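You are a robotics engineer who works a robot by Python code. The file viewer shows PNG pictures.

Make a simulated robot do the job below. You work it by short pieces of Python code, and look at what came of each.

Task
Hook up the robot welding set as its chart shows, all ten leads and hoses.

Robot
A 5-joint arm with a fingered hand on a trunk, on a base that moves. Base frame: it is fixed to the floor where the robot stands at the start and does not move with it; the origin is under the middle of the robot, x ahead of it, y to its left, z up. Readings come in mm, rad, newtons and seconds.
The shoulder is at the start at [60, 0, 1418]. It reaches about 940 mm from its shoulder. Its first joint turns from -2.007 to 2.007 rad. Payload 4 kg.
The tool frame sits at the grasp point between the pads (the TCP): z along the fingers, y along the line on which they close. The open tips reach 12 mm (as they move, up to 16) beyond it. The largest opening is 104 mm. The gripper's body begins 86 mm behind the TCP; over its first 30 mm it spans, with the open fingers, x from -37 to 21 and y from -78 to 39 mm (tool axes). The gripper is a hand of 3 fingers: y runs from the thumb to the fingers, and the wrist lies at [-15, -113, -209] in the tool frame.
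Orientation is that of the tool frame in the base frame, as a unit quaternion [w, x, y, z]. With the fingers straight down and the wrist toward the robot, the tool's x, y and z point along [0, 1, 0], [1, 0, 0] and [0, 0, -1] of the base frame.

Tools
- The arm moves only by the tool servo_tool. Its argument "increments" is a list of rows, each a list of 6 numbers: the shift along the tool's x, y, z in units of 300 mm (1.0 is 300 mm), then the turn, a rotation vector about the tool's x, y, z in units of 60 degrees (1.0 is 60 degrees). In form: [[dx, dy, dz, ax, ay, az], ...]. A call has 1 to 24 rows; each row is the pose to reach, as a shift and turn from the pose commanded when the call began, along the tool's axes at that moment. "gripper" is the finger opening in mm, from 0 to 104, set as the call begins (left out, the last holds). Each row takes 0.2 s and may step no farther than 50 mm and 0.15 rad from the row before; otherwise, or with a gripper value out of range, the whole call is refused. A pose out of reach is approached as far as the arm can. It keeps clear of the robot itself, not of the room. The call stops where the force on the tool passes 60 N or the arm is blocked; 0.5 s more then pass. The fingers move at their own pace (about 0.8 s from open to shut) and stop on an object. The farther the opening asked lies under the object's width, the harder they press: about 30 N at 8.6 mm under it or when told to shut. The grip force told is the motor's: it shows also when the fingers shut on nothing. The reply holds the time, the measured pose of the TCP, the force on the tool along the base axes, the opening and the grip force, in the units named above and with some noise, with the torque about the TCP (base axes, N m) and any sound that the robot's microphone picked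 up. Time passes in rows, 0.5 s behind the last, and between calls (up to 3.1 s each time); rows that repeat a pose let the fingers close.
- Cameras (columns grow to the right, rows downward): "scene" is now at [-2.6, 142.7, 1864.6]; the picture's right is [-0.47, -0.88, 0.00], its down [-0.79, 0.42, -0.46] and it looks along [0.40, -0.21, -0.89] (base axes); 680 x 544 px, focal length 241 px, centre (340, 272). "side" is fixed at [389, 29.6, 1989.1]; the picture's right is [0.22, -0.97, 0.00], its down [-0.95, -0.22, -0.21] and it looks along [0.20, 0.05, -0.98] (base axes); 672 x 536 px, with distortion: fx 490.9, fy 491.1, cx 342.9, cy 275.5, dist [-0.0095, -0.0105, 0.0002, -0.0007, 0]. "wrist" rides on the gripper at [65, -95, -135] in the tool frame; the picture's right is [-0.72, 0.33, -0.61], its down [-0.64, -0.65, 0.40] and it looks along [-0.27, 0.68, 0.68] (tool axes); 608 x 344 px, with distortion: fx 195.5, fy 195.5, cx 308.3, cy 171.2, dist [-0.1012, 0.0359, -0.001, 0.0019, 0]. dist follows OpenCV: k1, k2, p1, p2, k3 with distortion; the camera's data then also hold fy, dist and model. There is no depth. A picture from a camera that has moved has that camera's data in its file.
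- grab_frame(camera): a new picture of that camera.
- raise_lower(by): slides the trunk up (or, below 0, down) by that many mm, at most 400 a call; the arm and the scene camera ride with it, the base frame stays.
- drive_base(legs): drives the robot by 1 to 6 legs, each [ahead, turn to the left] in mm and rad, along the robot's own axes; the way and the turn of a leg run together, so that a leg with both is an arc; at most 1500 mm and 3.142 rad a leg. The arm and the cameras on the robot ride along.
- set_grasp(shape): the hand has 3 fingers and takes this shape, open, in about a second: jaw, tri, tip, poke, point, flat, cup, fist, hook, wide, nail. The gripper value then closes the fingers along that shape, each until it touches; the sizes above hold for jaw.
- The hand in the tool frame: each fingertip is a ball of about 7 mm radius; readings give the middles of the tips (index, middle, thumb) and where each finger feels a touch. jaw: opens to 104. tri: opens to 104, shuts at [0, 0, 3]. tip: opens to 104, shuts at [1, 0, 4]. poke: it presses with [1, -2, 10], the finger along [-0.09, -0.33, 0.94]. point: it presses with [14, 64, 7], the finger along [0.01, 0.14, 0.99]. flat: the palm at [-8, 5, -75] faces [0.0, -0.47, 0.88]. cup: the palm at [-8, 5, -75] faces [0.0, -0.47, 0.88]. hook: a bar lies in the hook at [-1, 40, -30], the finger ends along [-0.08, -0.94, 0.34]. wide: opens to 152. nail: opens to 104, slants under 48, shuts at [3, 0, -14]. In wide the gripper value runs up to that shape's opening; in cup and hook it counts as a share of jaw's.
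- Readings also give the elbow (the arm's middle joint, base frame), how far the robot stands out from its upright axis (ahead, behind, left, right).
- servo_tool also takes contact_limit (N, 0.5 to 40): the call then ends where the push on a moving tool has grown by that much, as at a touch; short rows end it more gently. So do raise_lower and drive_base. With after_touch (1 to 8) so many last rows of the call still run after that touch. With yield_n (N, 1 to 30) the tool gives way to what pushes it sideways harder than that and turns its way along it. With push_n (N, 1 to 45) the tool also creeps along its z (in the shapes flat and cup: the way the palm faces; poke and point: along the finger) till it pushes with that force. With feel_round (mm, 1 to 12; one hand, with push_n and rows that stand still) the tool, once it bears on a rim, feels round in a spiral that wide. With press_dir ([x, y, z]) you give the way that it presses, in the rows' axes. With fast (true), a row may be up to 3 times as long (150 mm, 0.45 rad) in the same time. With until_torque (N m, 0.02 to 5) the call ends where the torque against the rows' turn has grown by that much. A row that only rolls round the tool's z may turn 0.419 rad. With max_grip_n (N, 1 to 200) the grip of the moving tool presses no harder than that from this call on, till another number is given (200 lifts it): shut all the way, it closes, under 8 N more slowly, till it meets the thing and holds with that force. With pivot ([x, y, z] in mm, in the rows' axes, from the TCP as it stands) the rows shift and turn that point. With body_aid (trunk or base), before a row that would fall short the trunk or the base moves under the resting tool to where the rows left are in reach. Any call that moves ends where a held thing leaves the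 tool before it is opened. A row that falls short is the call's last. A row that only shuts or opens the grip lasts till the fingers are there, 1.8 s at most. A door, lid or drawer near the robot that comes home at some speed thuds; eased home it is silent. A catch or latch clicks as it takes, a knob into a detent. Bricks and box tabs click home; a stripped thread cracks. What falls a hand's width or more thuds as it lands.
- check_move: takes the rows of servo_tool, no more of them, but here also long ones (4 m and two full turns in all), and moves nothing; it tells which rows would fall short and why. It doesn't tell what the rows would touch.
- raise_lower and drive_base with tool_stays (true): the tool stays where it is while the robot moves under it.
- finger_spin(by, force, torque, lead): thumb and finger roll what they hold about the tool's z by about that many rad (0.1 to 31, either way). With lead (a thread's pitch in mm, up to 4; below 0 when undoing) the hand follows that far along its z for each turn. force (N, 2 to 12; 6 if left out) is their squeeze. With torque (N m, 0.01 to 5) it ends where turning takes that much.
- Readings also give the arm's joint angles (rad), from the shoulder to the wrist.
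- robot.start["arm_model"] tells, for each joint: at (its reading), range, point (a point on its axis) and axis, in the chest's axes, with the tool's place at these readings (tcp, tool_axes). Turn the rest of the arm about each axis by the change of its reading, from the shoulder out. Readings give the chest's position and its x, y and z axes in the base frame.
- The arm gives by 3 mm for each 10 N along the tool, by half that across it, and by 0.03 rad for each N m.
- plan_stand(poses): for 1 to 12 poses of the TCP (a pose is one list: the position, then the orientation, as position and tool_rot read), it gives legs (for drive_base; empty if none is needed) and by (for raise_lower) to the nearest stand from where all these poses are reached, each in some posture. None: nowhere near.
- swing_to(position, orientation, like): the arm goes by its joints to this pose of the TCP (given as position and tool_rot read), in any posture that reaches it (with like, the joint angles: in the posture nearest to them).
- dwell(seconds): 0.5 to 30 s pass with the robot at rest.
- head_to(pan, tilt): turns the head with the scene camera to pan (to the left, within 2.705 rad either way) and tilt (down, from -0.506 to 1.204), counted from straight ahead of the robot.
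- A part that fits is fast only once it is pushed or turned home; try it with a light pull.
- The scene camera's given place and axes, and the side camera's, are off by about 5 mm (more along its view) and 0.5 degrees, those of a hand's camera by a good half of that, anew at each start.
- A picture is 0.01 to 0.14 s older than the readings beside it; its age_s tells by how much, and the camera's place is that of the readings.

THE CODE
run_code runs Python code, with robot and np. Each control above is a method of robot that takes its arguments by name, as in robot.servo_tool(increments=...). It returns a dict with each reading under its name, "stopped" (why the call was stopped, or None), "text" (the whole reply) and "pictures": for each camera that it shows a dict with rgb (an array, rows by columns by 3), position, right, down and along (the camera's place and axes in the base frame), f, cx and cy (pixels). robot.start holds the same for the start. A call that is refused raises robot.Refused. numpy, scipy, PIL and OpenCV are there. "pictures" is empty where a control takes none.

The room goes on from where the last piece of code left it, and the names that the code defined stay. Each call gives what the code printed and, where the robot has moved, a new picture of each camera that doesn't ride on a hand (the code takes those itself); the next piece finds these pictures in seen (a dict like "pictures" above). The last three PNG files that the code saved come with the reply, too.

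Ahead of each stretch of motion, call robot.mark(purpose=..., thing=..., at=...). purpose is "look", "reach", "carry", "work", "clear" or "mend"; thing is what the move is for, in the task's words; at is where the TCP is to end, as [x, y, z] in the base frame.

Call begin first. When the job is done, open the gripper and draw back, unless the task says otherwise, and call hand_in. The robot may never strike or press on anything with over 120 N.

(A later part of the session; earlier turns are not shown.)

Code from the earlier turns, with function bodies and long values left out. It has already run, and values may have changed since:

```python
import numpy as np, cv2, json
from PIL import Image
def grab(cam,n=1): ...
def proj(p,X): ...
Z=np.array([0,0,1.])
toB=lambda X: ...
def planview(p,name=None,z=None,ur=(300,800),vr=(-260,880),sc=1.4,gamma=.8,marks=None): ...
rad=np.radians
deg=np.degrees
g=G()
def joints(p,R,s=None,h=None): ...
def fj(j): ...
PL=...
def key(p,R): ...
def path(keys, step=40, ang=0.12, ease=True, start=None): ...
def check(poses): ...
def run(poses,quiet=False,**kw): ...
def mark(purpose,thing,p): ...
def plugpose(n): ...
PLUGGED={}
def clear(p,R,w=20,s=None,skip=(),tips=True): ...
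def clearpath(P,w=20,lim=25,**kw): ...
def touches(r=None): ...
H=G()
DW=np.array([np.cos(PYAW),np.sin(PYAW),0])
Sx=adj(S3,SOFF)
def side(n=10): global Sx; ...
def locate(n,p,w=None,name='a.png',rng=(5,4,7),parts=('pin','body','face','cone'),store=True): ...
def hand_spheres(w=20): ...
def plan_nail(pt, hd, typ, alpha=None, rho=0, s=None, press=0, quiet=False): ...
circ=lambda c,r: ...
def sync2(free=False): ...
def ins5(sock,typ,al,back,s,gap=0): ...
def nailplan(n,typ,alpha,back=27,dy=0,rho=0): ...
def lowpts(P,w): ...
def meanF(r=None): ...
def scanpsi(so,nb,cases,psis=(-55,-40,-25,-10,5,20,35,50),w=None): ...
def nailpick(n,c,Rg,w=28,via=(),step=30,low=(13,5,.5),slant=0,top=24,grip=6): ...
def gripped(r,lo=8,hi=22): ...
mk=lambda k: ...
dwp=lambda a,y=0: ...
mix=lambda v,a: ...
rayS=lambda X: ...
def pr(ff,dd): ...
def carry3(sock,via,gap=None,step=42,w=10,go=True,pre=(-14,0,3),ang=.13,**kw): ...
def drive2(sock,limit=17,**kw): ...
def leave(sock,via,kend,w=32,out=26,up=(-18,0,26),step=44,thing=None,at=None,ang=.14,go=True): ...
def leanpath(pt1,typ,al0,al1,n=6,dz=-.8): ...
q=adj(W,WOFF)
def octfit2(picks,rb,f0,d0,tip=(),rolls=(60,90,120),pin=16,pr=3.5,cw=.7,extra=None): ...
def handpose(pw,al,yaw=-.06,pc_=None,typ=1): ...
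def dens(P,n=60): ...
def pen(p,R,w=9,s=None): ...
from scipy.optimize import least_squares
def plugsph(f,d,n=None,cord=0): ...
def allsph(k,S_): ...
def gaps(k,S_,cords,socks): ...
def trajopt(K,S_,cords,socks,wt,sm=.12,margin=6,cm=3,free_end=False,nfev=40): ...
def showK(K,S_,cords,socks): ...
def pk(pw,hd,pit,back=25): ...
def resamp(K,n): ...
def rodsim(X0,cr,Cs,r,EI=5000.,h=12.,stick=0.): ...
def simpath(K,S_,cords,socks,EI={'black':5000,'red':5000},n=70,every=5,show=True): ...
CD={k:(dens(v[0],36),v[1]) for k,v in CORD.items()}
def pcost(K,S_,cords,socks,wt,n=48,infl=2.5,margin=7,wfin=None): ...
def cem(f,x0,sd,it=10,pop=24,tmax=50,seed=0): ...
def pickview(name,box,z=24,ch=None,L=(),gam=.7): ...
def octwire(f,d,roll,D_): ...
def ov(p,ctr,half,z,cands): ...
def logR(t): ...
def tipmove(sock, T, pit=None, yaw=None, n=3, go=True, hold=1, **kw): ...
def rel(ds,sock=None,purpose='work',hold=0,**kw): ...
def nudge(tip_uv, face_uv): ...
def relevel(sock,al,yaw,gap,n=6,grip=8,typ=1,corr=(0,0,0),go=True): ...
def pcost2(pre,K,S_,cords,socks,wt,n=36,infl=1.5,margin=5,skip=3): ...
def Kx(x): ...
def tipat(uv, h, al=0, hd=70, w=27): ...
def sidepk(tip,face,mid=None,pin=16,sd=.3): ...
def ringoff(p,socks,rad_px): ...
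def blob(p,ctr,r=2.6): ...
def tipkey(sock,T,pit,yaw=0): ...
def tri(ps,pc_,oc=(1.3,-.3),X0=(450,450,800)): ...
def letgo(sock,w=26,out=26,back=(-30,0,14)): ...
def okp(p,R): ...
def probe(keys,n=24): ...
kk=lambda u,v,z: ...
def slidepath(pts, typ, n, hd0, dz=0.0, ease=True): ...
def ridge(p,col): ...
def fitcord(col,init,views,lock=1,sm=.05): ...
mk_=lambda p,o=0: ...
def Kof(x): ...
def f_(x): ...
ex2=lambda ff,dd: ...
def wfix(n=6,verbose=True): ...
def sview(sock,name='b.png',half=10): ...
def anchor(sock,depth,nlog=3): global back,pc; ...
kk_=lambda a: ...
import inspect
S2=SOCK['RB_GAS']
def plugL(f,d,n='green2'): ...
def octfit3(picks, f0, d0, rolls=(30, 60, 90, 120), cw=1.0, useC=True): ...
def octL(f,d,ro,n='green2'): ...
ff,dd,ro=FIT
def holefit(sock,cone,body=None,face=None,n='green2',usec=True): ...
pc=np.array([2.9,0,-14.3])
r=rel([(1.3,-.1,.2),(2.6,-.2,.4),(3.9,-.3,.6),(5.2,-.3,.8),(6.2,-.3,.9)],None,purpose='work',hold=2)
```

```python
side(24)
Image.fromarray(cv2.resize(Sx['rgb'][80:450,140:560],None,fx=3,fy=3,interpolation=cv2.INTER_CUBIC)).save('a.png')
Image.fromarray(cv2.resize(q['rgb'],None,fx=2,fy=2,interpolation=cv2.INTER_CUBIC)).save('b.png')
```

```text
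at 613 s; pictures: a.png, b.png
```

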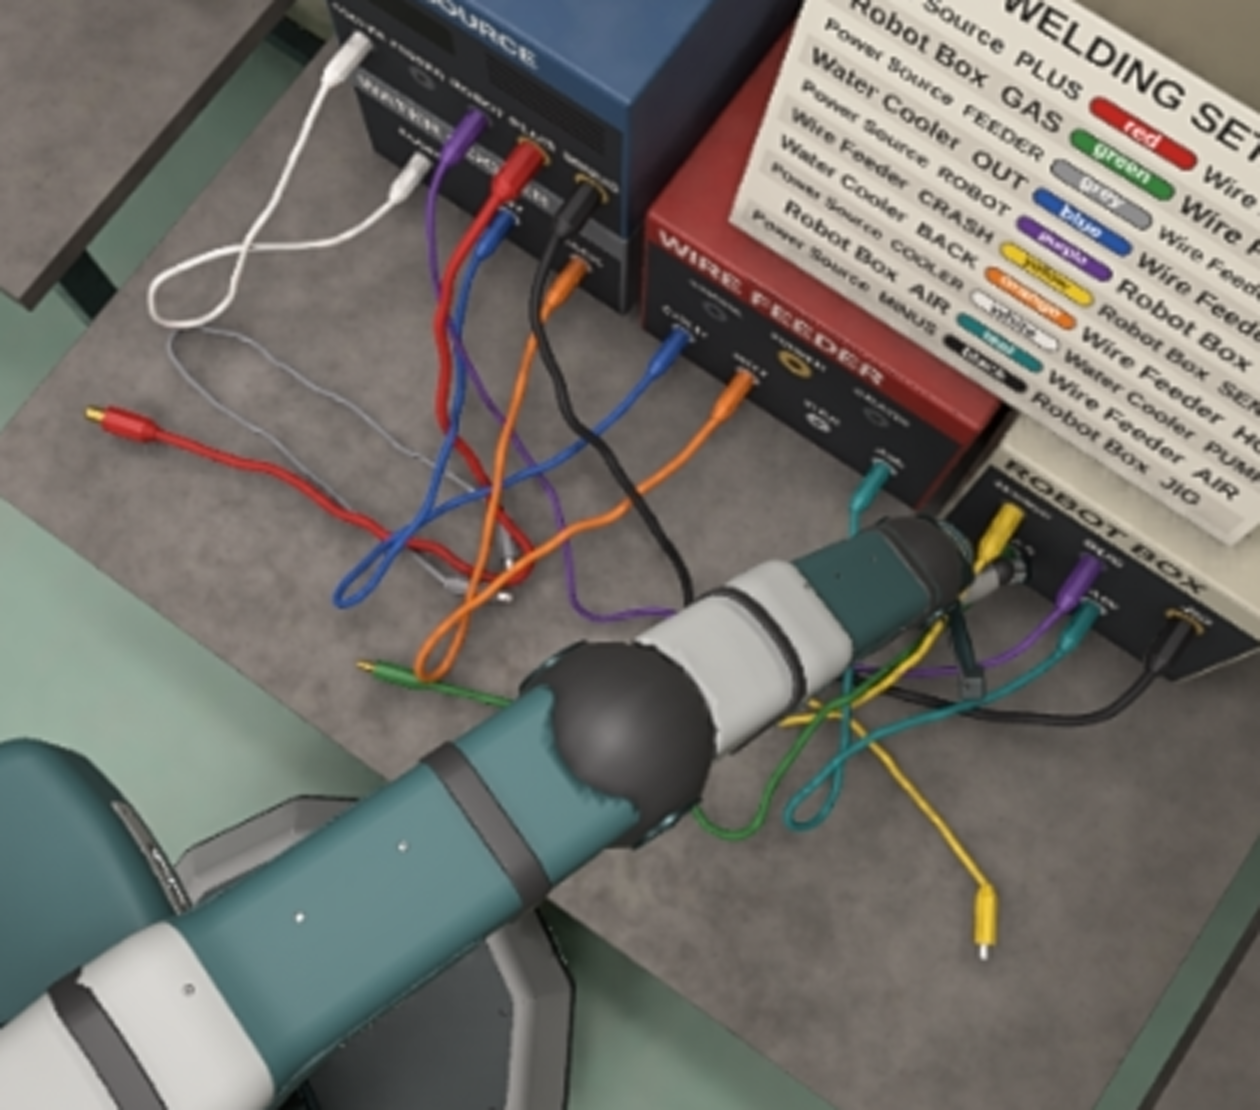

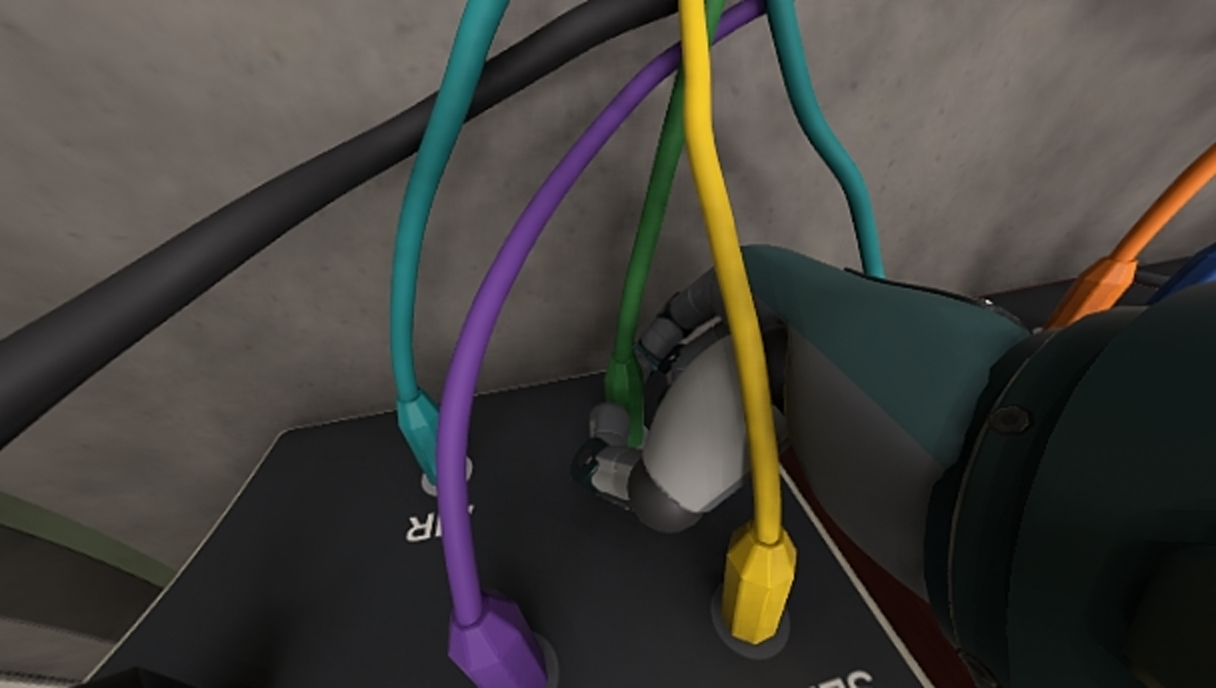

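```python
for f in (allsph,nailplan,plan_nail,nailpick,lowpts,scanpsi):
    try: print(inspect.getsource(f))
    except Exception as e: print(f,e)
PL['green1']=(385,455,105)
planview(Sx,'a.png',ur=(320,600),vr=(300,600),sc=3.4)
f,d=locate('green1',Sx,name='b.png');print(PL['green1'])
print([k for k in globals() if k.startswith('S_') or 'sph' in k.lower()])
```

```text
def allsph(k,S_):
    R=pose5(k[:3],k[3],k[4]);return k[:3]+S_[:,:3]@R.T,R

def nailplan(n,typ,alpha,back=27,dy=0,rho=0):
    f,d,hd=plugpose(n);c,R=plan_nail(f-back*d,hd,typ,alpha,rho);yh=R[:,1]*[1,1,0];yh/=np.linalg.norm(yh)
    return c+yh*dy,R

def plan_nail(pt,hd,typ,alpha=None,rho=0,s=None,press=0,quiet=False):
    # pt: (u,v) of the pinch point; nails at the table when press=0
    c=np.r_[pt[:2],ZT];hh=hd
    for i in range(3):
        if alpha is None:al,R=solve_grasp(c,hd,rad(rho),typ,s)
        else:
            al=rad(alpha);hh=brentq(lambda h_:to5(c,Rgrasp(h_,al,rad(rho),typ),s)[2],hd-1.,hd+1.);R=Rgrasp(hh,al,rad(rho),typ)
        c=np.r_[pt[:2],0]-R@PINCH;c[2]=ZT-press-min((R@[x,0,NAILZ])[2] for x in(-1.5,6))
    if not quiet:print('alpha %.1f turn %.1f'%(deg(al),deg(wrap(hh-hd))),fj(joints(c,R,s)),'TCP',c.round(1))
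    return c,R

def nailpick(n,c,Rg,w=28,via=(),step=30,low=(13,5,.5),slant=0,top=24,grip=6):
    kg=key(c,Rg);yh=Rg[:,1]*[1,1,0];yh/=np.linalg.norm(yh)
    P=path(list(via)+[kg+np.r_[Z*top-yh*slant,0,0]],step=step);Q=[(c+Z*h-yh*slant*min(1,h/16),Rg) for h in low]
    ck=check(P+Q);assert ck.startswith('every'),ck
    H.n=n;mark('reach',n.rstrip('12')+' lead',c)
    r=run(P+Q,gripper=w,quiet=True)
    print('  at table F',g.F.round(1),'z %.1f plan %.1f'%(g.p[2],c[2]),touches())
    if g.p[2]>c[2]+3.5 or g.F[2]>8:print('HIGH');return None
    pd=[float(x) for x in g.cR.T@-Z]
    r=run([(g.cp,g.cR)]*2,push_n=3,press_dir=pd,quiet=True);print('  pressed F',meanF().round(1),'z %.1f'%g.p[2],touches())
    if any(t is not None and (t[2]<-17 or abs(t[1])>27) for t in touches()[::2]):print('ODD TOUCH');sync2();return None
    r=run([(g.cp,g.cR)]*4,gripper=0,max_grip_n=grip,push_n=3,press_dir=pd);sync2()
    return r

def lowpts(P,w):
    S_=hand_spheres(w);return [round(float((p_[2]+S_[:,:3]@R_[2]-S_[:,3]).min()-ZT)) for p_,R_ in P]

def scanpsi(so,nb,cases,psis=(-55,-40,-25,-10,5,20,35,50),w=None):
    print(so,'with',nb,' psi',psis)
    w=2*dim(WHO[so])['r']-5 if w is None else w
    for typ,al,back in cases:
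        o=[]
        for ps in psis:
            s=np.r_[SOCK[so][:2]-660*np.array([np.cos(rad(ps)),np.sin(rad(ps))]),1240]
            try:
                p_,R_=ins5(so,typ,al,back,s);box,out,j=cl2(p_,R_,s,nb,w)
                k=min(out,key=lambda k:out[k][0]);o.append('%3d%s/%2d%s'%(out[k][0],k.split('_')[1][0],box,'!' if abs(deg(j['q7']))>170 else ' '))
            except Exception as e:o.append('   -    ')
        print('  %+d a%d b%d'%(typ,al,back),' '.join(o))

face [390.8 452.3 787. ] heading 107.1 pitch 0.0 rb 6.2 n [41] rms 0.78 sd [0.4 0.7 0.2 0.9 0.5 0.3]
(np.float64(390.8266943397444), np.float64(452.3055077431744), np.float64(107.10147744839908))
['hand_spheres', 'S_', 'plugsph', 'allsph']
at 613 s; pictures: a.png, b.png
```

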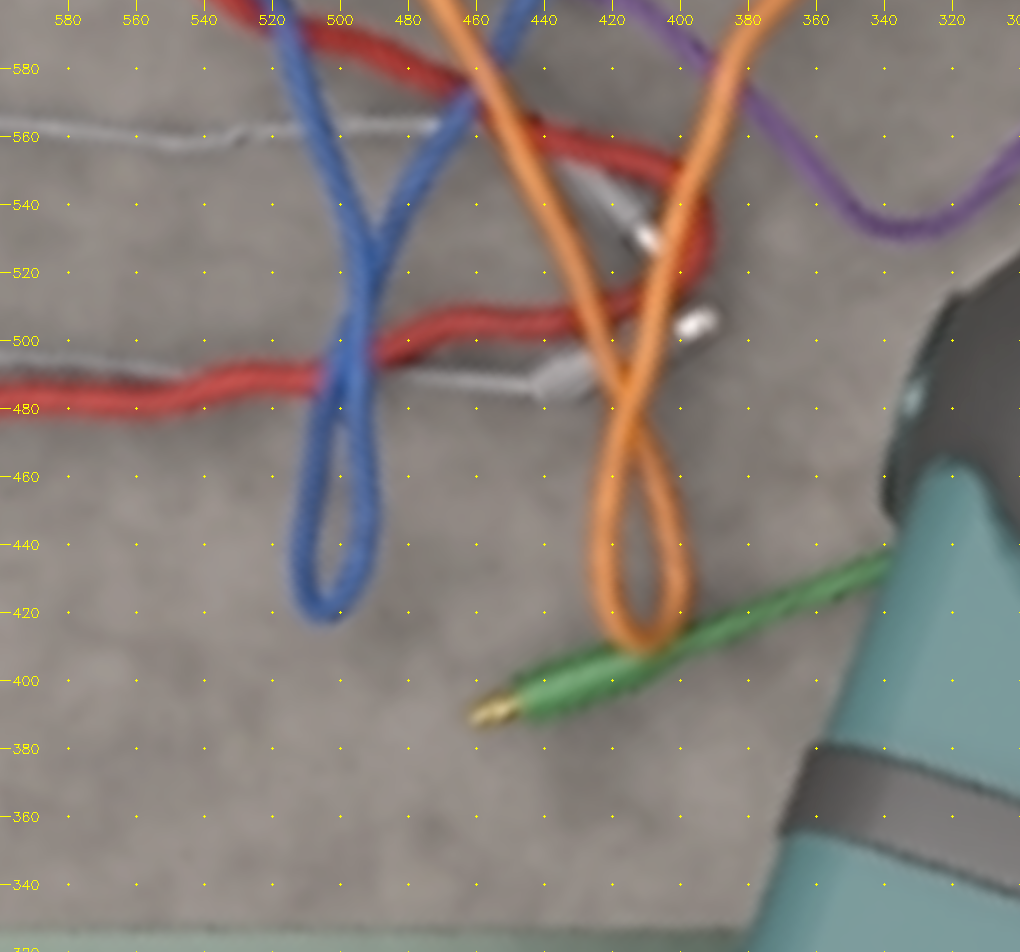

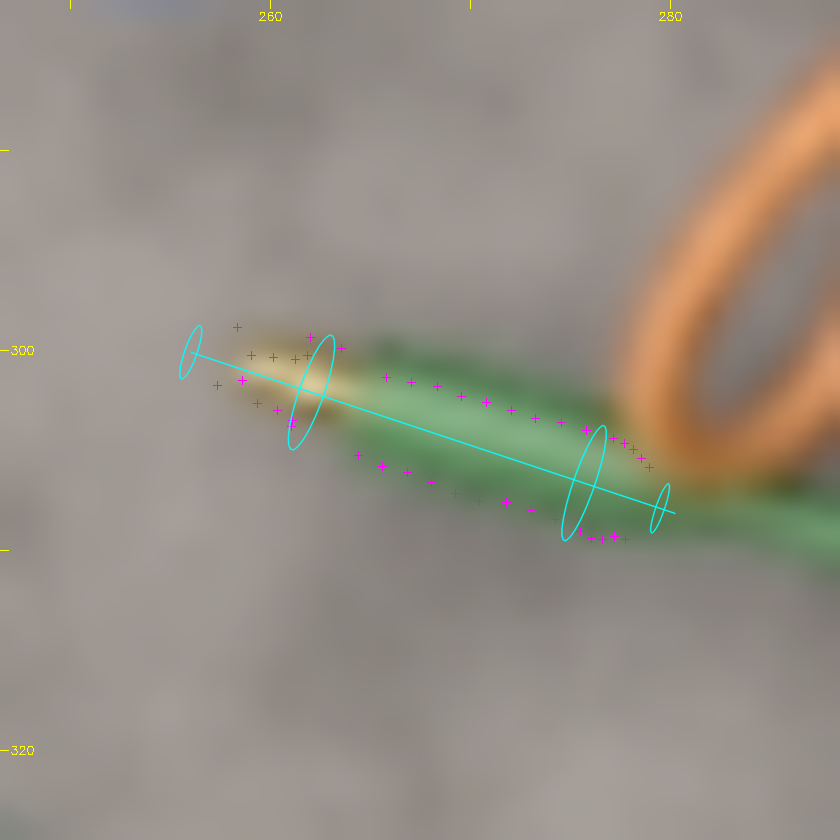

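```python
PLUGGED['RB_GAS']='green2'
for back in(24,28,32):
  for al in(22,26,30,34,38,42,48):
    p_,R_=ins5('WF_GAS',1,al,back,g.s);c=clear(p_,R_,9)
    print(back,al,{k:(round(float(v[0]),1),int(v[1])) for k,v in c.items() if v[0]<10},'q7 %.0f D %.0f'%(deg(joints(p_,R_)['q7']),joints(p_,R_)['D']))
```

```text
24 22 {'WF': (-7.8, 33), 'WF_AIR': (-4.6, 5)} q7 95 D 645
24 26 {'WF': (1.3, 33), 'WF_AIR': (-4.8, 5)} q7 98 D 637
24 30 {'WF_AIR': (-4.9, 5)} q7 101 D 630
24 34 {'WF_AIR': (-4.8, 5)} q7 103 D 624
24 38 {'WF_AIR': (-4.2, 5)} q7 106 D 619
24 42 {'WF_AIR': (-2.7, 5)} q7 110 D 615
24 48 {'WF_AIR': (1.1, 5)} q7 115 D 610
28 22 {'WF': (-4.5, 33), 'WF_AIR': (-4.6, 5)} q7 95 D 641
28 26 {'WF': (5.0, 33), 'WF_AIR': (-4.8, 5)} q7 98 D 634
28 30 {'WF_AIR': (-4.9, 5)} q7 101 D 626
28 34 {'WF_AIR': (-4.4, 5)} q7 103 D 620
28 38 {'WF_AIR': (-3.1, 5)} q7 106 D 615
28 42 {'WF_AIR': (-1.1, 5)} q7 109 D 611
28 48 {'WF_AIR': (3.0, 5)} q7 115 D 607
32 22 {'WF': (-1.0, 33), 'WF_AIR': (-4.6, 5)} q7 95 D 638
32 26 {'WF': (8.8, 33), 'WF_AIR': (-4.6, 5)} q7 98 D 630
32 30 {'WF_AIR': (-4.0, 5)} q7 100 D 623
32 34 {'WF_AIR': (-2.8, 5)} q7 103 D 617
32 38 {'WF_AIR': (-1.0, 5)} q7 106 D 612
32 42 {'WF_AIR': (1.3, 5)} q7 109 D 608
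32 48 {'WF_AIR': (5.5, 5)} q7 115 D 604
at 613 s; pictures: none, as the robot has not moved
```

```python
S_=hand_spheres(20)
H.d=np.array([-np.cos(rad(26)),-.1,np.sin(rad(26))]);H.d/=np.linalg.norm(H.d);H.f=pc+25*H.d
kc=key(g.cp,g.cR);k0=kc.copy();df=g.p-g.cp;k0[:3]=g.cp+df*[1,.5,.8]-DW*.5
cords={k:v for k,v in CD.items()}
cords['green']=(np.array([[u,78+(722-u)*.1,834] for u in range(722,600,-6)],float),3.2)
socks=['RB_SENSOR','RB_BUS','RB_AIR','WF_AIR','RB_GAS']
K=resamp([k0,k0+np.r_[-14,14,8,0,0],pk((709,120,856),-9,10),pk((686,146,891),-9,10),pk((640,165,930),-9,10),pk((580,200,960),0,10)],16)
showK(K,S_,cords,socks)
```

```text
[745  77 835] hd   15 pit   7 ph  61 q7 -146 yell -14(27) SENS 0(22) GAS 2(0) pane 10(18)
[732  90 842] hd   15 pit   7 ph  61 q7 -146 purp 13(24) yell -13(23) teal 13(24) gree 13(0) SENS 1(21) GAS 8(0)
[724  99 846] hd   13 pit   8 ph  61 q7 -142 yell -13(22) teal 9(24) SENS 5(20) GAS 14(15)
[719 106 849] hd    4 pit   9 ph  62 q7 -132 yell -8(21) teal 4(7) SENS 9(20)
[714 113 852] hd   -5 pit  10 ph  63 q7 -122 yell -4(21) teal 4(6) SENS 14(19)
[708 121 857] hd   -9 pit  10 ph  63 q7 -118 yell 0(20) teal 2(4)
[700 131 869] hd   -9 pit  10 ph  63 q7 -117 yell 3(18) teal 5(4)
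[691 142 884] hd   -9 pit  10 ph  63 q7 -116 yell 5(18)
[680 149 897] hd   -9 pit  10 ph  63 q7 -116 
[667 155 910] hd   -9 pit  10 ph  63 q7 -116 
[653 160 921] hd   -9 pit  10 ph  63 q7 -115 
[638 166 931] hd   -9 pit  10 ph  63 q7 -115 
[624 173 940] hd   -8 pit  10 ph  63 q7 -116 
[610 181 948] hd   -6 pit  10 ph  63 q7 -118 
[595 190 954] hd   -3 pit  10 ph  63 q7 -120 
[580 200 960] hd    0 pit  10 ph  63 q7 -122
at 613 s; pictures: none, as the robot has not moved
```

```python
def kcost(K,S_,cords,socks,n=22,marg=5,wt={}):
    Ks=resamp(K,n);c=0
    for k in Ks[1:]:
        o=gaps(k,S_,cords,socks)
        for nm,v in o.items():c+=wt.get(nm,1 if nm in cords else 4)*max(0,marg-v.min())**2
    L=np.linalg.norm(np.diff(Ks*[1,1,1,150,150],axis=0),axis=1).sum();return c/n*10+L
kE=np.r_[610,190,955,rad(66),rad(-115)]
x0=np.array([np.r_[k[:3],deg(k[3:])] for k in(k0+np.r_[-22,22,12,0,rad(6)],k0+np.r_[-42,52,32,0,rad(20)],k0+np.r_[-80,80,70,0,rad(28)])]).ravel()
toK=lambda x:[k0]+[np.r_[a[:3],rad(a[3:])] for a in x.reshape(-1,5)]+[kE]
x,sd=cem(lambda x:kcost(toK(x),S_,cords,socks[:-1]+['RB_GAS'],wt={'RB_GAS':2}),x0,np.tile([5,5,5,2,4],3),it=18,pop=28,tmax=45)
showK(resamp(toK(x),16),S_,cords,socks)
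```

```text
its 18 cost 387 [[759, 97, 838, 47, -133], [727, 126, 860, 63, -124], [674, 155, 901, 65, -117]]
[745  77 835] hd   15 pit   7 ph  61 q7 -146 yell -14(27) SENS 0(22) GAS 2(0) pane 10(18)
[746  89 835] hd   12 pit  16 ph  53 q7 -140 yell -2(23) teal 12(24) SENS 3(22) GAS 2(15) pane 12(0)
[747  99 838] hd    9 pit  22 ph  48 q7 -136 yell 4(22) teal 3(24) SENS 7(21) GAS 8(15) pane 10(0)
[746 109 843] hd    6 pit  23 ph  48 q7 -132 yell 5(22) teal 1(24) SENS 7(21) AIR 9(14) pane 9(11)
[739 118 850] hd    3 pit  19 ph  53 q7 -129 yell 5(21) teal 2(7) SENS 5(20) AIR 11(14)
[728 127 858] hd   -0 pit  13 ph  59 q7 -126 yell 6(20) teal 4(5) SENS 5(19) AIR 13(4)
[717 135 867] hd   -2 pit  10 ph  63 q7 -124 yell 8(18) teal 4(4) SENS 6(18)
[705 142 876] hd   -4 pit   9 ph  63 q7 -121 yell 8(18) teal 11(3)
[692 149 886] hd   -5 pit   9 ph  64 q7 -119 yell 14(18)
[679 156 897] hd   -7 pit   9 ph  64 q7 -118 
[665 163 908] hd   -7 pit   8 ph  65 q7 -117 
[653 170 919] hd   -7 pit   8 ph  65 q7 -116 
[640 177 929] hd   -8 pit   8 ph  65 q7 -116 
[627 184 940] hd   -7 pit   8 ph  66 q7 -115 
[614 191 952] hd   -7 pit   7 ph  66 q7 -115 
[601 198 963] hd   -7 pit   7 ph  66 q7 -115
at 613 s; pictures: none, as the robot has not moved
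```

```python
PL['green1']=(393.5,446,108)
for al in(0,8,14,20):c,Rg=nailplan('green1',1,al,back=30)
# orange & blue loops from side+scene
sc=grab('scene',16)
def px(X):return proj(Sx,toB(np.array(X,float))).round(1)
print(CD['yellow'][0][::4].round().tolist())
```

```text
alpha 0.0 turn -4.8 D422 r207 radial13 j1 42 j2 1.57 j4 2.06 j6 -1.13 roll-0 pitch53 TCP [403.3 415.3 773.7]
alpha 8.0 turn -16.3 D422 r201 radial12 j1 41 j2 1.59 j4 2.06 j6 -1.16 roll13 pitch52 TCP [402.8 417.3 774. ]
alpha 14.0 turn -24.2 D423 r193 radial12 j1 40 j2 1.61 j4 2.06 j6 -1.21 roll23 pitch51 TCP [402.9 418.9 774.3]
alpha 20.0 turn -31.2 D425 r183 radial11 j1 40 j2 1.64 j4 2.05 j6 -1.27 roll31 pitch49 TCP [403.4 420.3 774.6]
[[722.0, 98.0, 914.0], [682.0, 100.0, 911.0], [644.0, 103.0, 894.0], [620.0, 107.0, 873.0], [596.0, 115.0, 849.0], [570.0, 128.0, 827.0], [551.0, 147.0, 809.0]]
at 613 s; pictures: none, as the robot has not moved
```

```python
c,Rg=nailplan('green1',1,1,back=30);kg=key(c,Rg);hv=np.r_[np.cos(rad(106)),np.sin(rad(106)),0]
kh=kg+np.r_[hv*22+Z*72,0,0]
ks=[k0+np.r_[-5,22,4,rad(-5),rad(8)],np.r_[729,126,860,rad(59),rad(-126)],np.r_[676,157,902,rad(64),rad(-115)],np.r_[580,230,945,rad(64),rad(-80)],np.r_[460,360,925,rad(58),rad(-25)],kh+np.r_[10,-14,34,0,rad(-3)],kh]
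P=[mk(k0)]*2+path(ks[:3],step=20,start=k0,ease=False)[:-1]+path(ks[3:],step=42,ang=.14,start=ks[2]-0*ks[2])
P=[mk(k0)]*2+path(ks,step=34,ang=.13,start=k0)
print(len(P),clearpath(P[4:],20,12));print(check(P[:14])[:60]);print([fj(joints(*p))[:40] for p in P[::6]])
showK([key(*p) for p in P[:14]],S_,cords,socks)
print(probe(ks))
```

```text
alpha 1.0 turn -6.3 D422 r207 radial13 j1 42 j2 1.57 j4 2.06 j6 -1.13 roll2 pitch53 TCP [403.2 415.6 773.7]
23 {'RB_SENSOR': (4.8, 18, 0)}
every row is in reach
fingertips at the last pose, as now be
['D663 r578 radial-19 j1 10 j2 1.64 j4 0.8', 'D566 r510 radial-13 j1 16 j2 1.27 j4 1.4', 'D427 r386 radial-6 j1 23 j2 0.96 j4 2.04', 'D332 r251 radial8 j1 37 j2 1.06 j4 2.37 ']
[745  77 835] hd   15 pit   7 ph  61 q7 -146 yell -14(27) SENS 0(22) GAS 2(0) pane 10(18)
[745  77 835] hd   15 pit   7 ph  61 q7 -146 yell -14(27) SENS 0(22) GAS 2(0) pane 10(18)
[744  86 835] hd   13 pit  11 ph  58 q7 -142 yell -7(23) SENS 0(22) GAS 1(15) pane 13(18)
[736 109 843] hd    7 pit  14 ph  56 q7 -134 yell 0(22) teal 4(7) SENS 5(21)
[721 131 863] hd    1 pit  13 ph  59 q7 -127 yell 8(19) teal 1(4) SENS 6(18)
[701 147 883] hd   -3 pit  12 ph  61 q7 -122 yell 12(18)
[678 159 902] hd   -7 pit   9 ph  64 q7 -117 
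[654 175 918] hd  -12 pit   9 ph  64 q7 -111 
[631 192 932] hd  -19 pit   9 ph  64 q7 -103 
[610 209 944] hd  -25 pit   8 ph  64 q7 -95 
[591 226 952] hd  -32 pit   7 ph  64 q7 -87 
[571 243 955] hd  -39 pit   5 ph  64 q7 -78 
[552 262 955] hd  -45 pit   3 ph  64 q7 -70 
[534 282 953] hd  -51 pit   1 ph  63 q7 -61 
ok
at 613 s; pictures: scene, side
```

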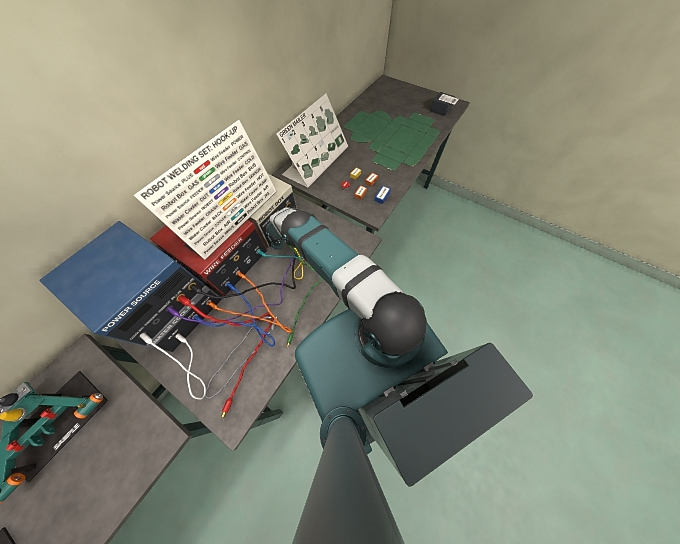

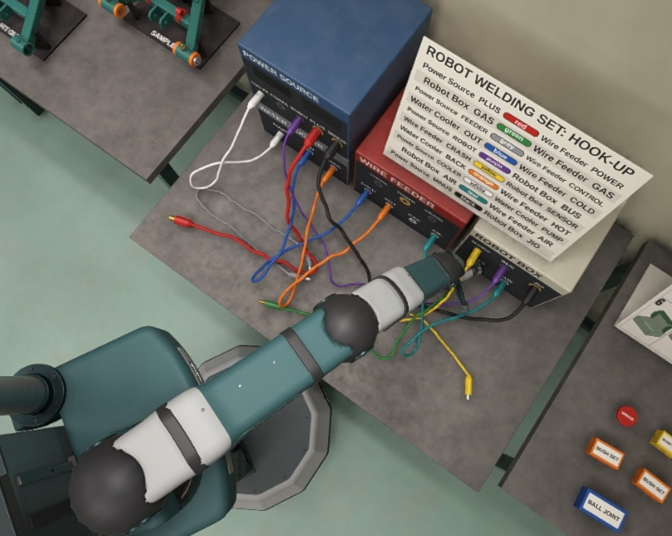

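```python
Kp=[key(*p) for p in P]
P1=[mk(k0)]*2+[mk(k) for k in resamp([k0]+Kp[2:7],9)[1:]];P2=P[7:]
mark('clear','green lead',P1[-1][0]);run([mk((kc+k0)/2),mk(k0)],quiet=True)
r=run(P1[1:],gripper=21)
if not r['stopped']:
    H.n='green1';mark('reach','green lead',c);r=run(P2,gripper=28)
    wfix();side(16)
    Image.fromarray(cv2.resize(q['rgb'],None,fx=2,fy=2,interpolation=cv2.INTER_CUBIC)).save('a.png')
    planview(Sx,'b.png')
```

```text
t 613.6 p [755.9  70.6 828.2] F [-2.5 -0.3 -2.2] open 8.2 grip 25.7 stop None ['stops so far: 1'] touch [[2.3, 7.0, -12.2], None, [3.0, -8.1, -15.1]]
t 616.6 p [686.3 149.9 897. ] F [-0.3 -1.   0.2] open 22.2 grip 0.0 stop None ['stops so far: 1'] touch [None, None, None]
   off [-0.5 -0.8  1.9] [-0.22 -0.01  0.26]
t 620.3 p [396.4 433.8 846. ] F [0.3 0.7 0.8] open 27.8 grip 0.1 stop None ['stops so far: 1'] touch [None, None, None]
   off [-0.7 -2.9  0.2] [-0.06  0.01 -0.21]
camfix: no landmarks
at 620 s; pictures: scene, side, a.png, b.png
```

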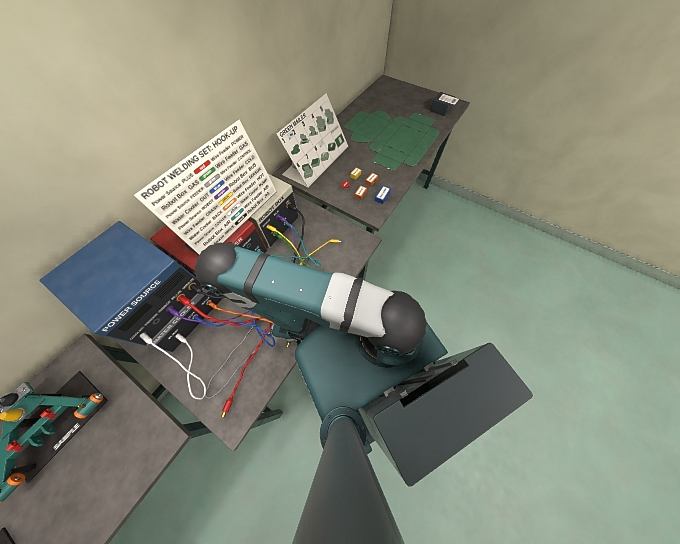

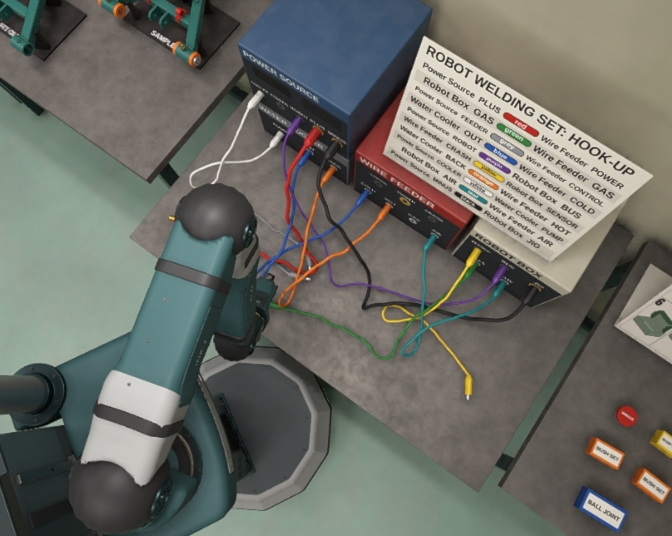

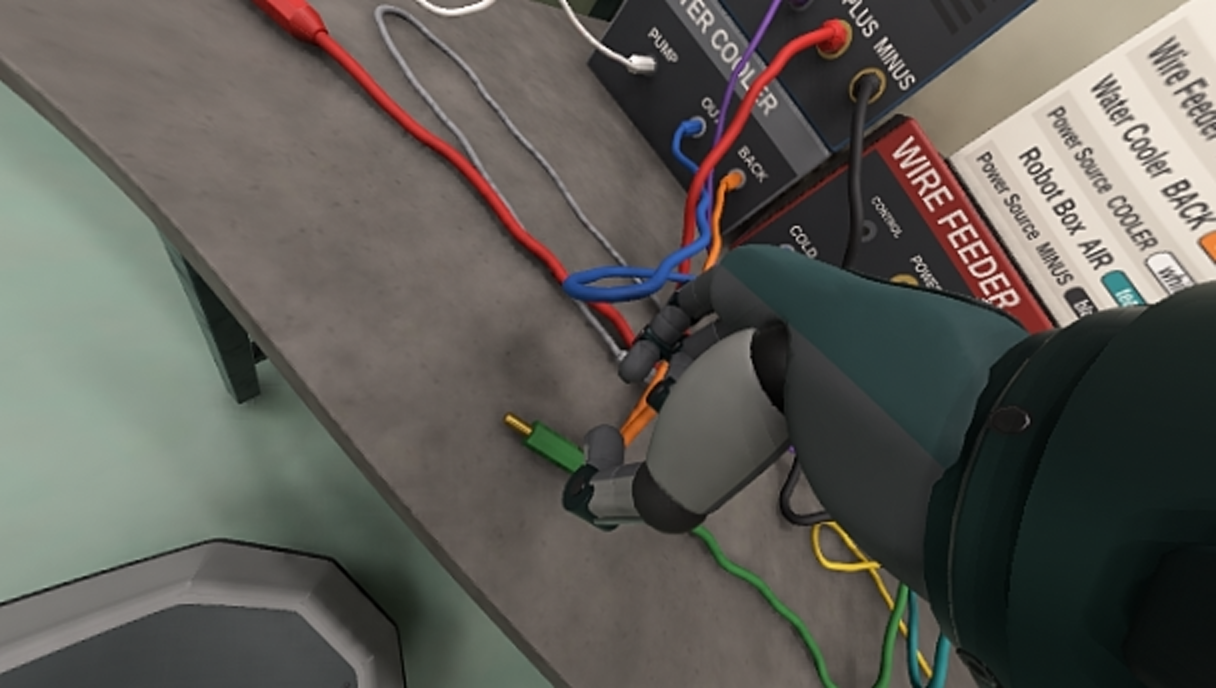

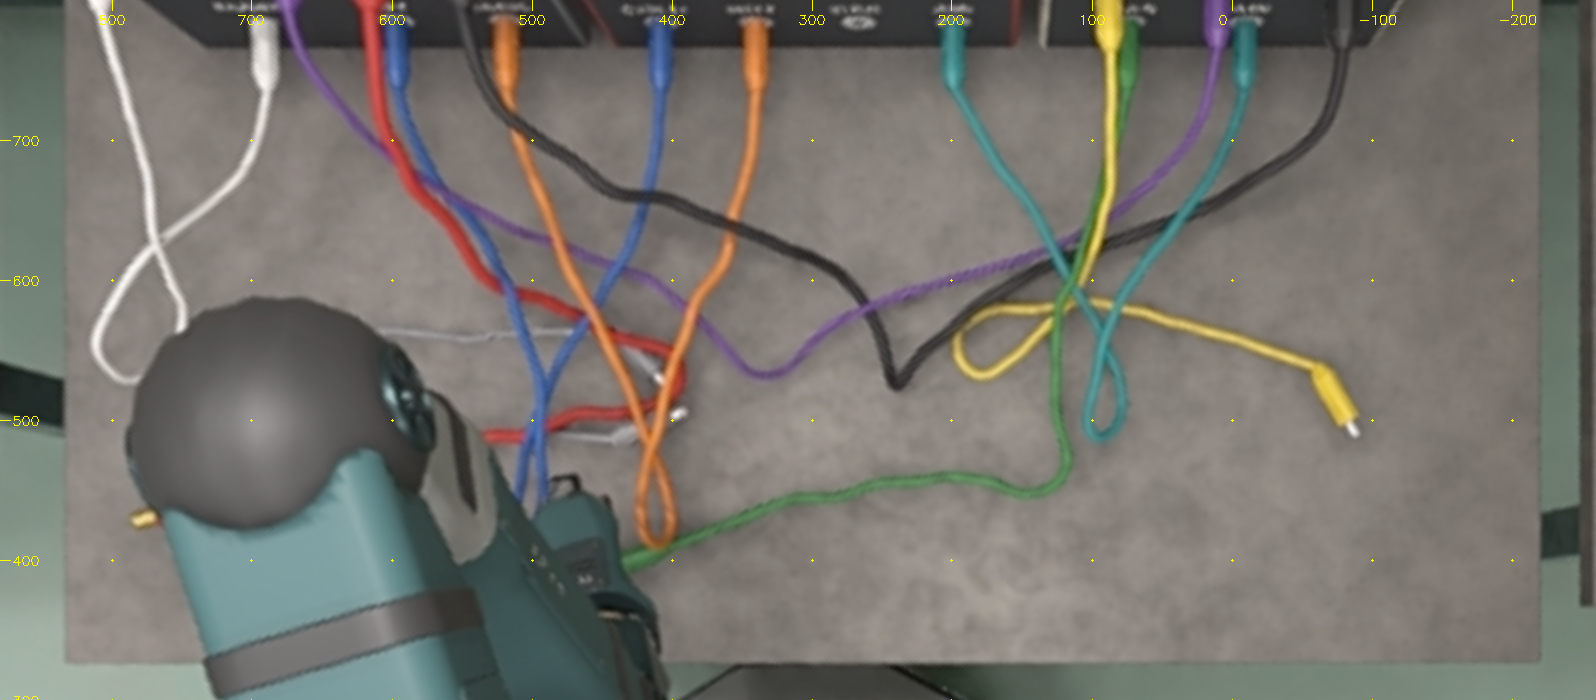

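```python
f,d,hd=plugpose('green1')
pickview('a.png',(244,176,344,250),z=11,L=plugL(f,d))
```

```text
at 620 s; pictures: a.png
```

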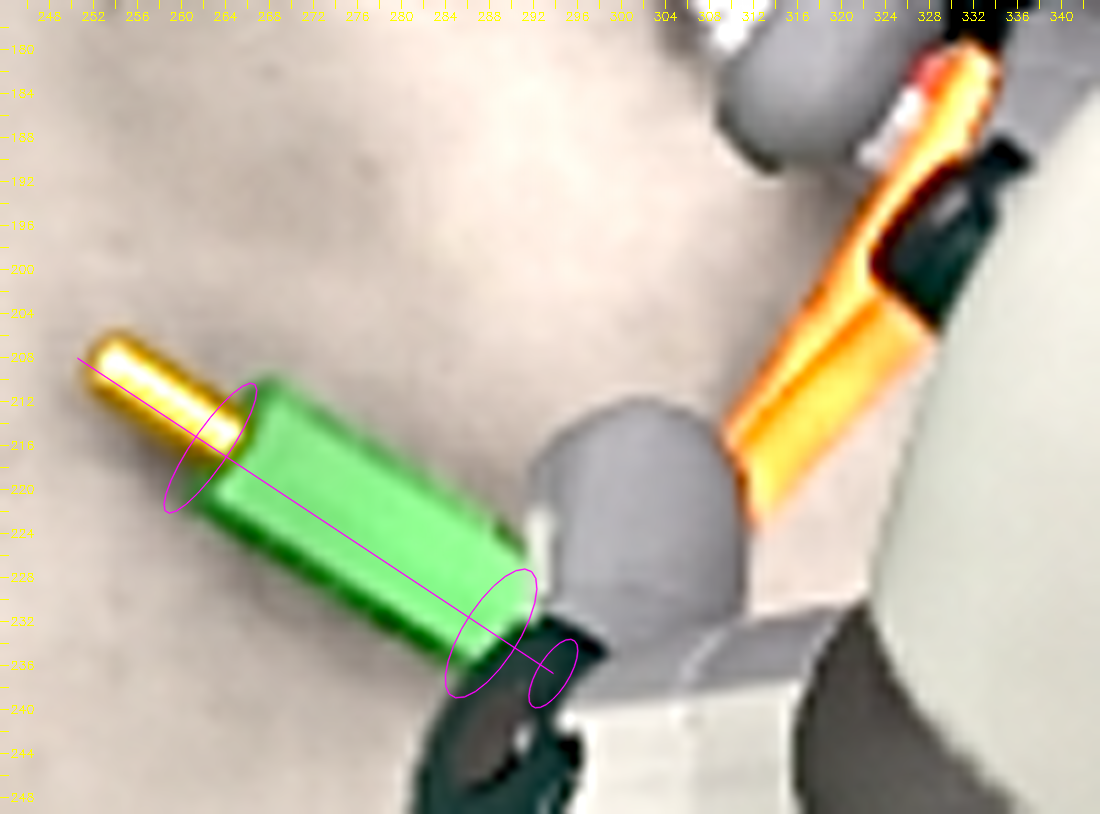

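```python
sync2(True)
PL['green1']=(395.0,444.6,108)
c,Rg=nailplan('green1',1,1,back=29);kg=key(c,Rg)
P=[mk(kg+np.r_[hv*a+Z*h,0,0]) for a,h in((24,62),(26,44),(25,27),(19,15),(10,8),(3,4),(0,2),(0,.5))]
ck=check(P);print(ck[:30])
mark('reach','green lead',c);r=run(P,quiet=True)
print('  at table F',g.F.round(1),'p',g.p.round(1),'plan',c.round(1),touches())
wfix(verbose=False);f,d,hd=plugpose('green1')
pickview('a.png',(264,156,354,240),z=11,L=plugL(f,d))
```

```text
alpha 1.0 turn -6.4 D423 r208 radial13 j1 42 j2 1.57 j4 2.06 j6 -1.13 roll2 pitch53 TCP [404.4 415.1 773.7]
every row is in reach
fingerti
t 622.5 p [403.9 416.7 773.6] F [-0.3  1.2  0. ] open 27.8 grip 0.1 stop None ['stops so far: 1'] touch [None, None, None]
  at table F [-0.3  1.2  0. ] p [403.9 416.7 773.6] plan [404.4 415.1 773.7] [None, None, None]
camfix: no landmarks
at 623 s; pictures: scene, side, a.png
```

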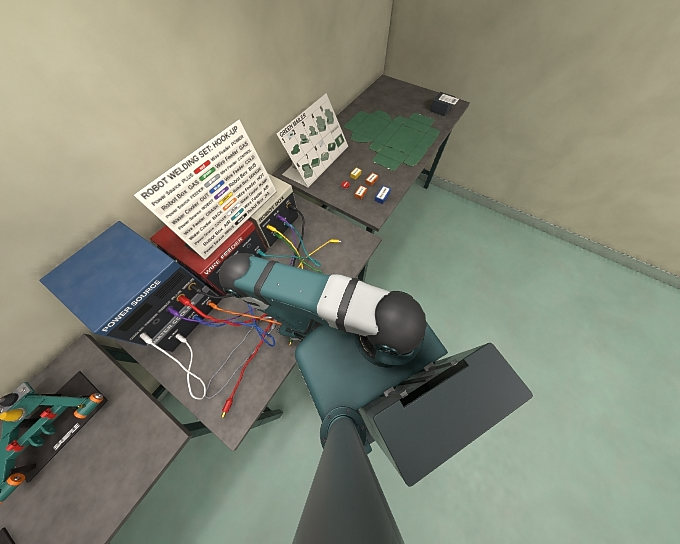

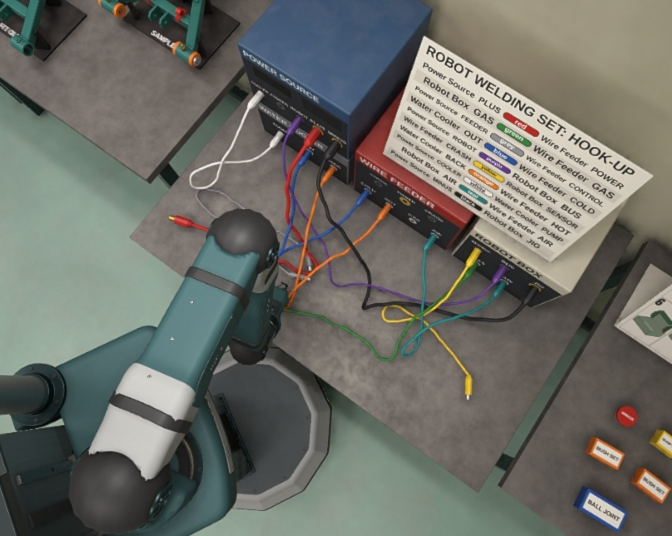

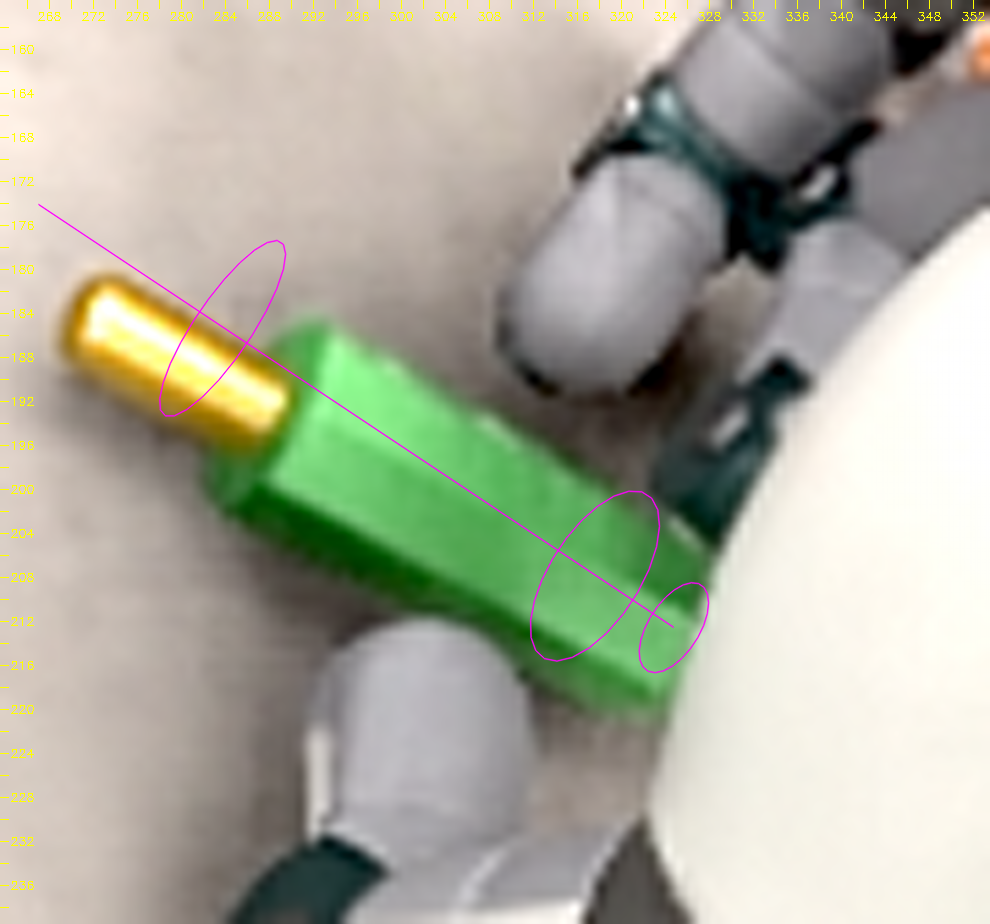

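```python
def onplane(p,uv,z):
    o=least_squares(lambda x:proj(p,toB(np.r_[x,z])).ravel()-uv,g.p[:2]);return np.r_[o.x,z]
a=onplane(q,(287.3,193.5),787);b=onplane(q,(319,210.3),787);t=onplane(q,(271.3,184.3),787)
d=(t-b)/np.linalg.norm(t-b);print(a.round(1),t.round(1),deg(np.arctan2(d[1],d[0])),np.linalg.norm(t-a))
PL['green1']=(a[0],a[1],deg(np.arctan2(d[1],d[0])))
sync2(True)
c,Rg=nailplan('green1',1,1,back=29);kg=key(c,Rg);print(c-g.cp)
k_=key(g.cp,g.cR);P=[mk(k_+(kg+np.r_[0,0,.5,0,0]-k_)*a) for a in(.35,.75,1)]
r=run(P,quiet=True);wfix(verbose=False);f,d,hd=plugpose('green1')
pickview('a.png',(254,156,354,240),z=10,L=plugL(f,d))
```

```text
[392.3 437.9 787. ] [386.7 451.8 787. ] 113.15880502579199 14.946769598666771
alpha 1.0 turn -12.6 D422 r206 radial12 j1 41 j2 1.57 j4 2.06 j6 -1.14 roll2 pitch53 TCP [404.  409.3 773.7]
[-0.832 -7.294 -0.33 ]
t 623.5 p [401.9 409.5 775.1] F [ 0.3 -0.4 -0.1] open 27.8 grip 0.0 stop None ['stops so far: 1'] touch [None, None, None]
camfix: no landmarks
at 624 s; pictures: scene, side, a.png
```

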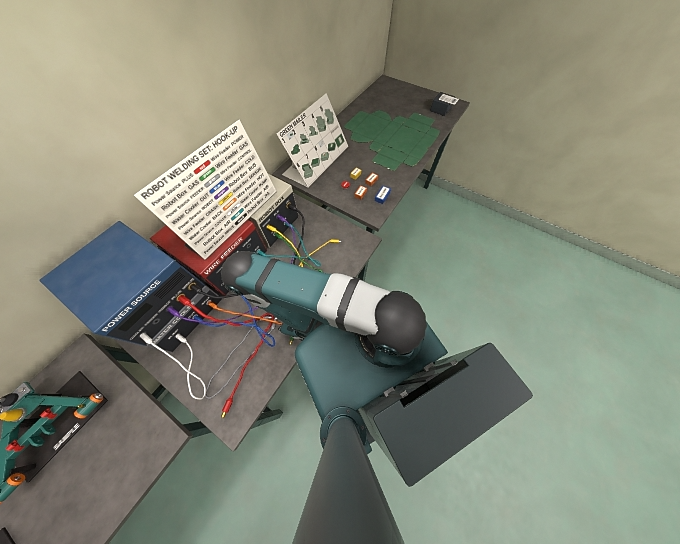

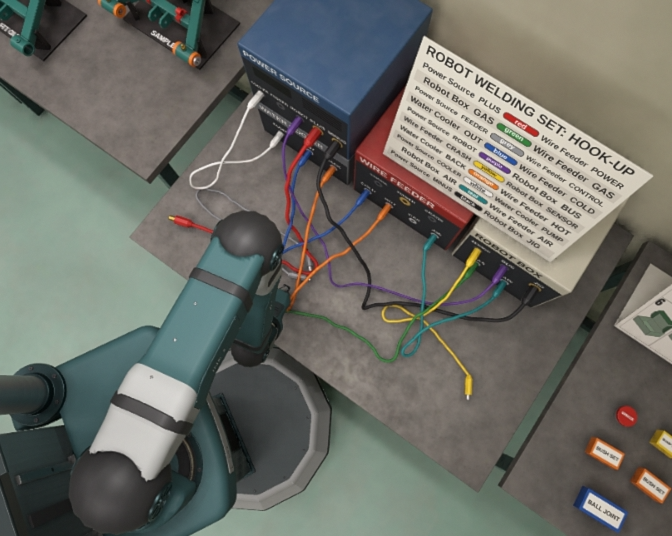

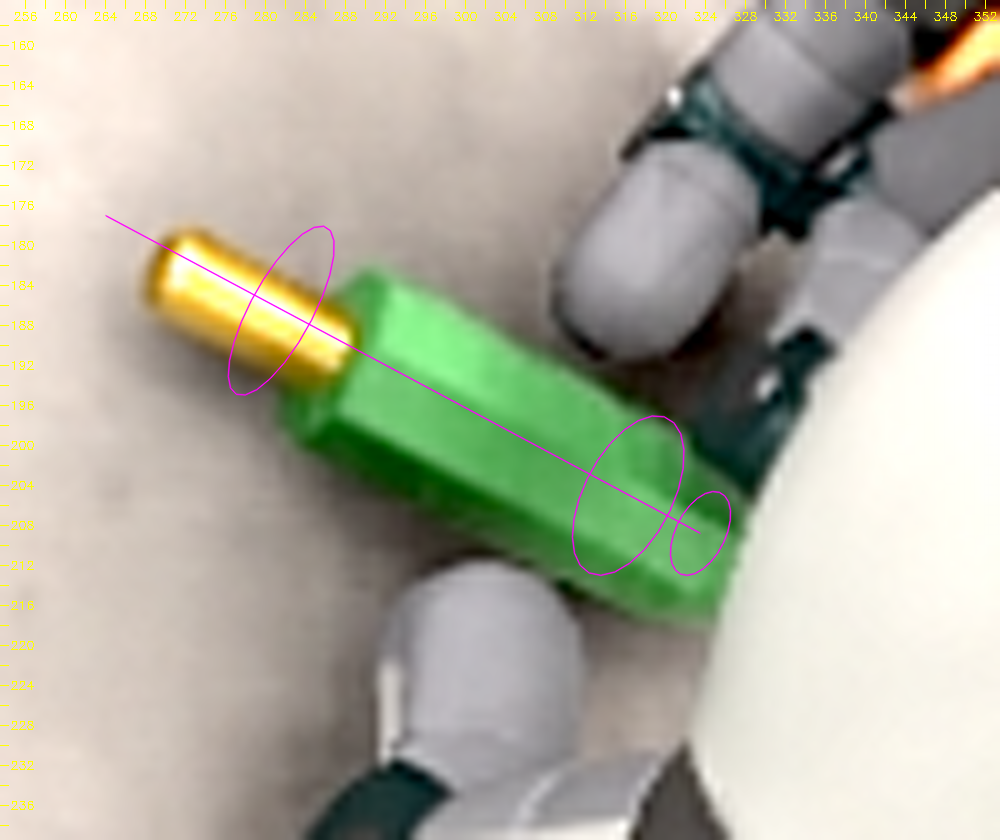

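```python
pd=[float(x) for x in g.cR.T@-Z]
r=run([(g.cp,g.cR)]*2,push_n=3,press_dir=pd,quiet=True);print('  pressed F',meanF().round(1),'z %.1f'%g.p[2],touches())
r=run([(g.cp,g.cR)]*4,gripper=0,max_grip_n=7,push_n=3,press_dir=pd);sync2()
print(gripped(r),r['fingertips'])
wfix(verbose=False);pickview('a.png',(254,156,354,240),z=10)
```

```text
t 624.1 p [402.4 409.1 773.3] F [-0.8  0.2  1.2] open 27.9 grip 0.2 stop None ['mean force: [0.21, 0.02, 1.04]', 'stops so far: 1'] touch [[6.1, 17.3, -6.9], None, None]
  pressed F [0.2 0.1 1. ] z 773.3 [array([ 6.1, 17.3, -6.9]), None, None]
t 626.2 p [401.9 409.2 773.2] F [1.7 1.1 4. ] open 9.5 grip 7.1 stop None ['mean force: [1.32, -0.17, 3.01]', 'stops so far: 1'] touch [[3.0, 9.3, -12.0], None, [3.0, -9.3, -14.8]]
True [[3.2, 11.3, -14.2], [-8.2, -2.9, -57.2], [2.5, -13.8, -15.2]]
camfix: no landmarks
at 626 s; pictures: scene, side, a.png
```

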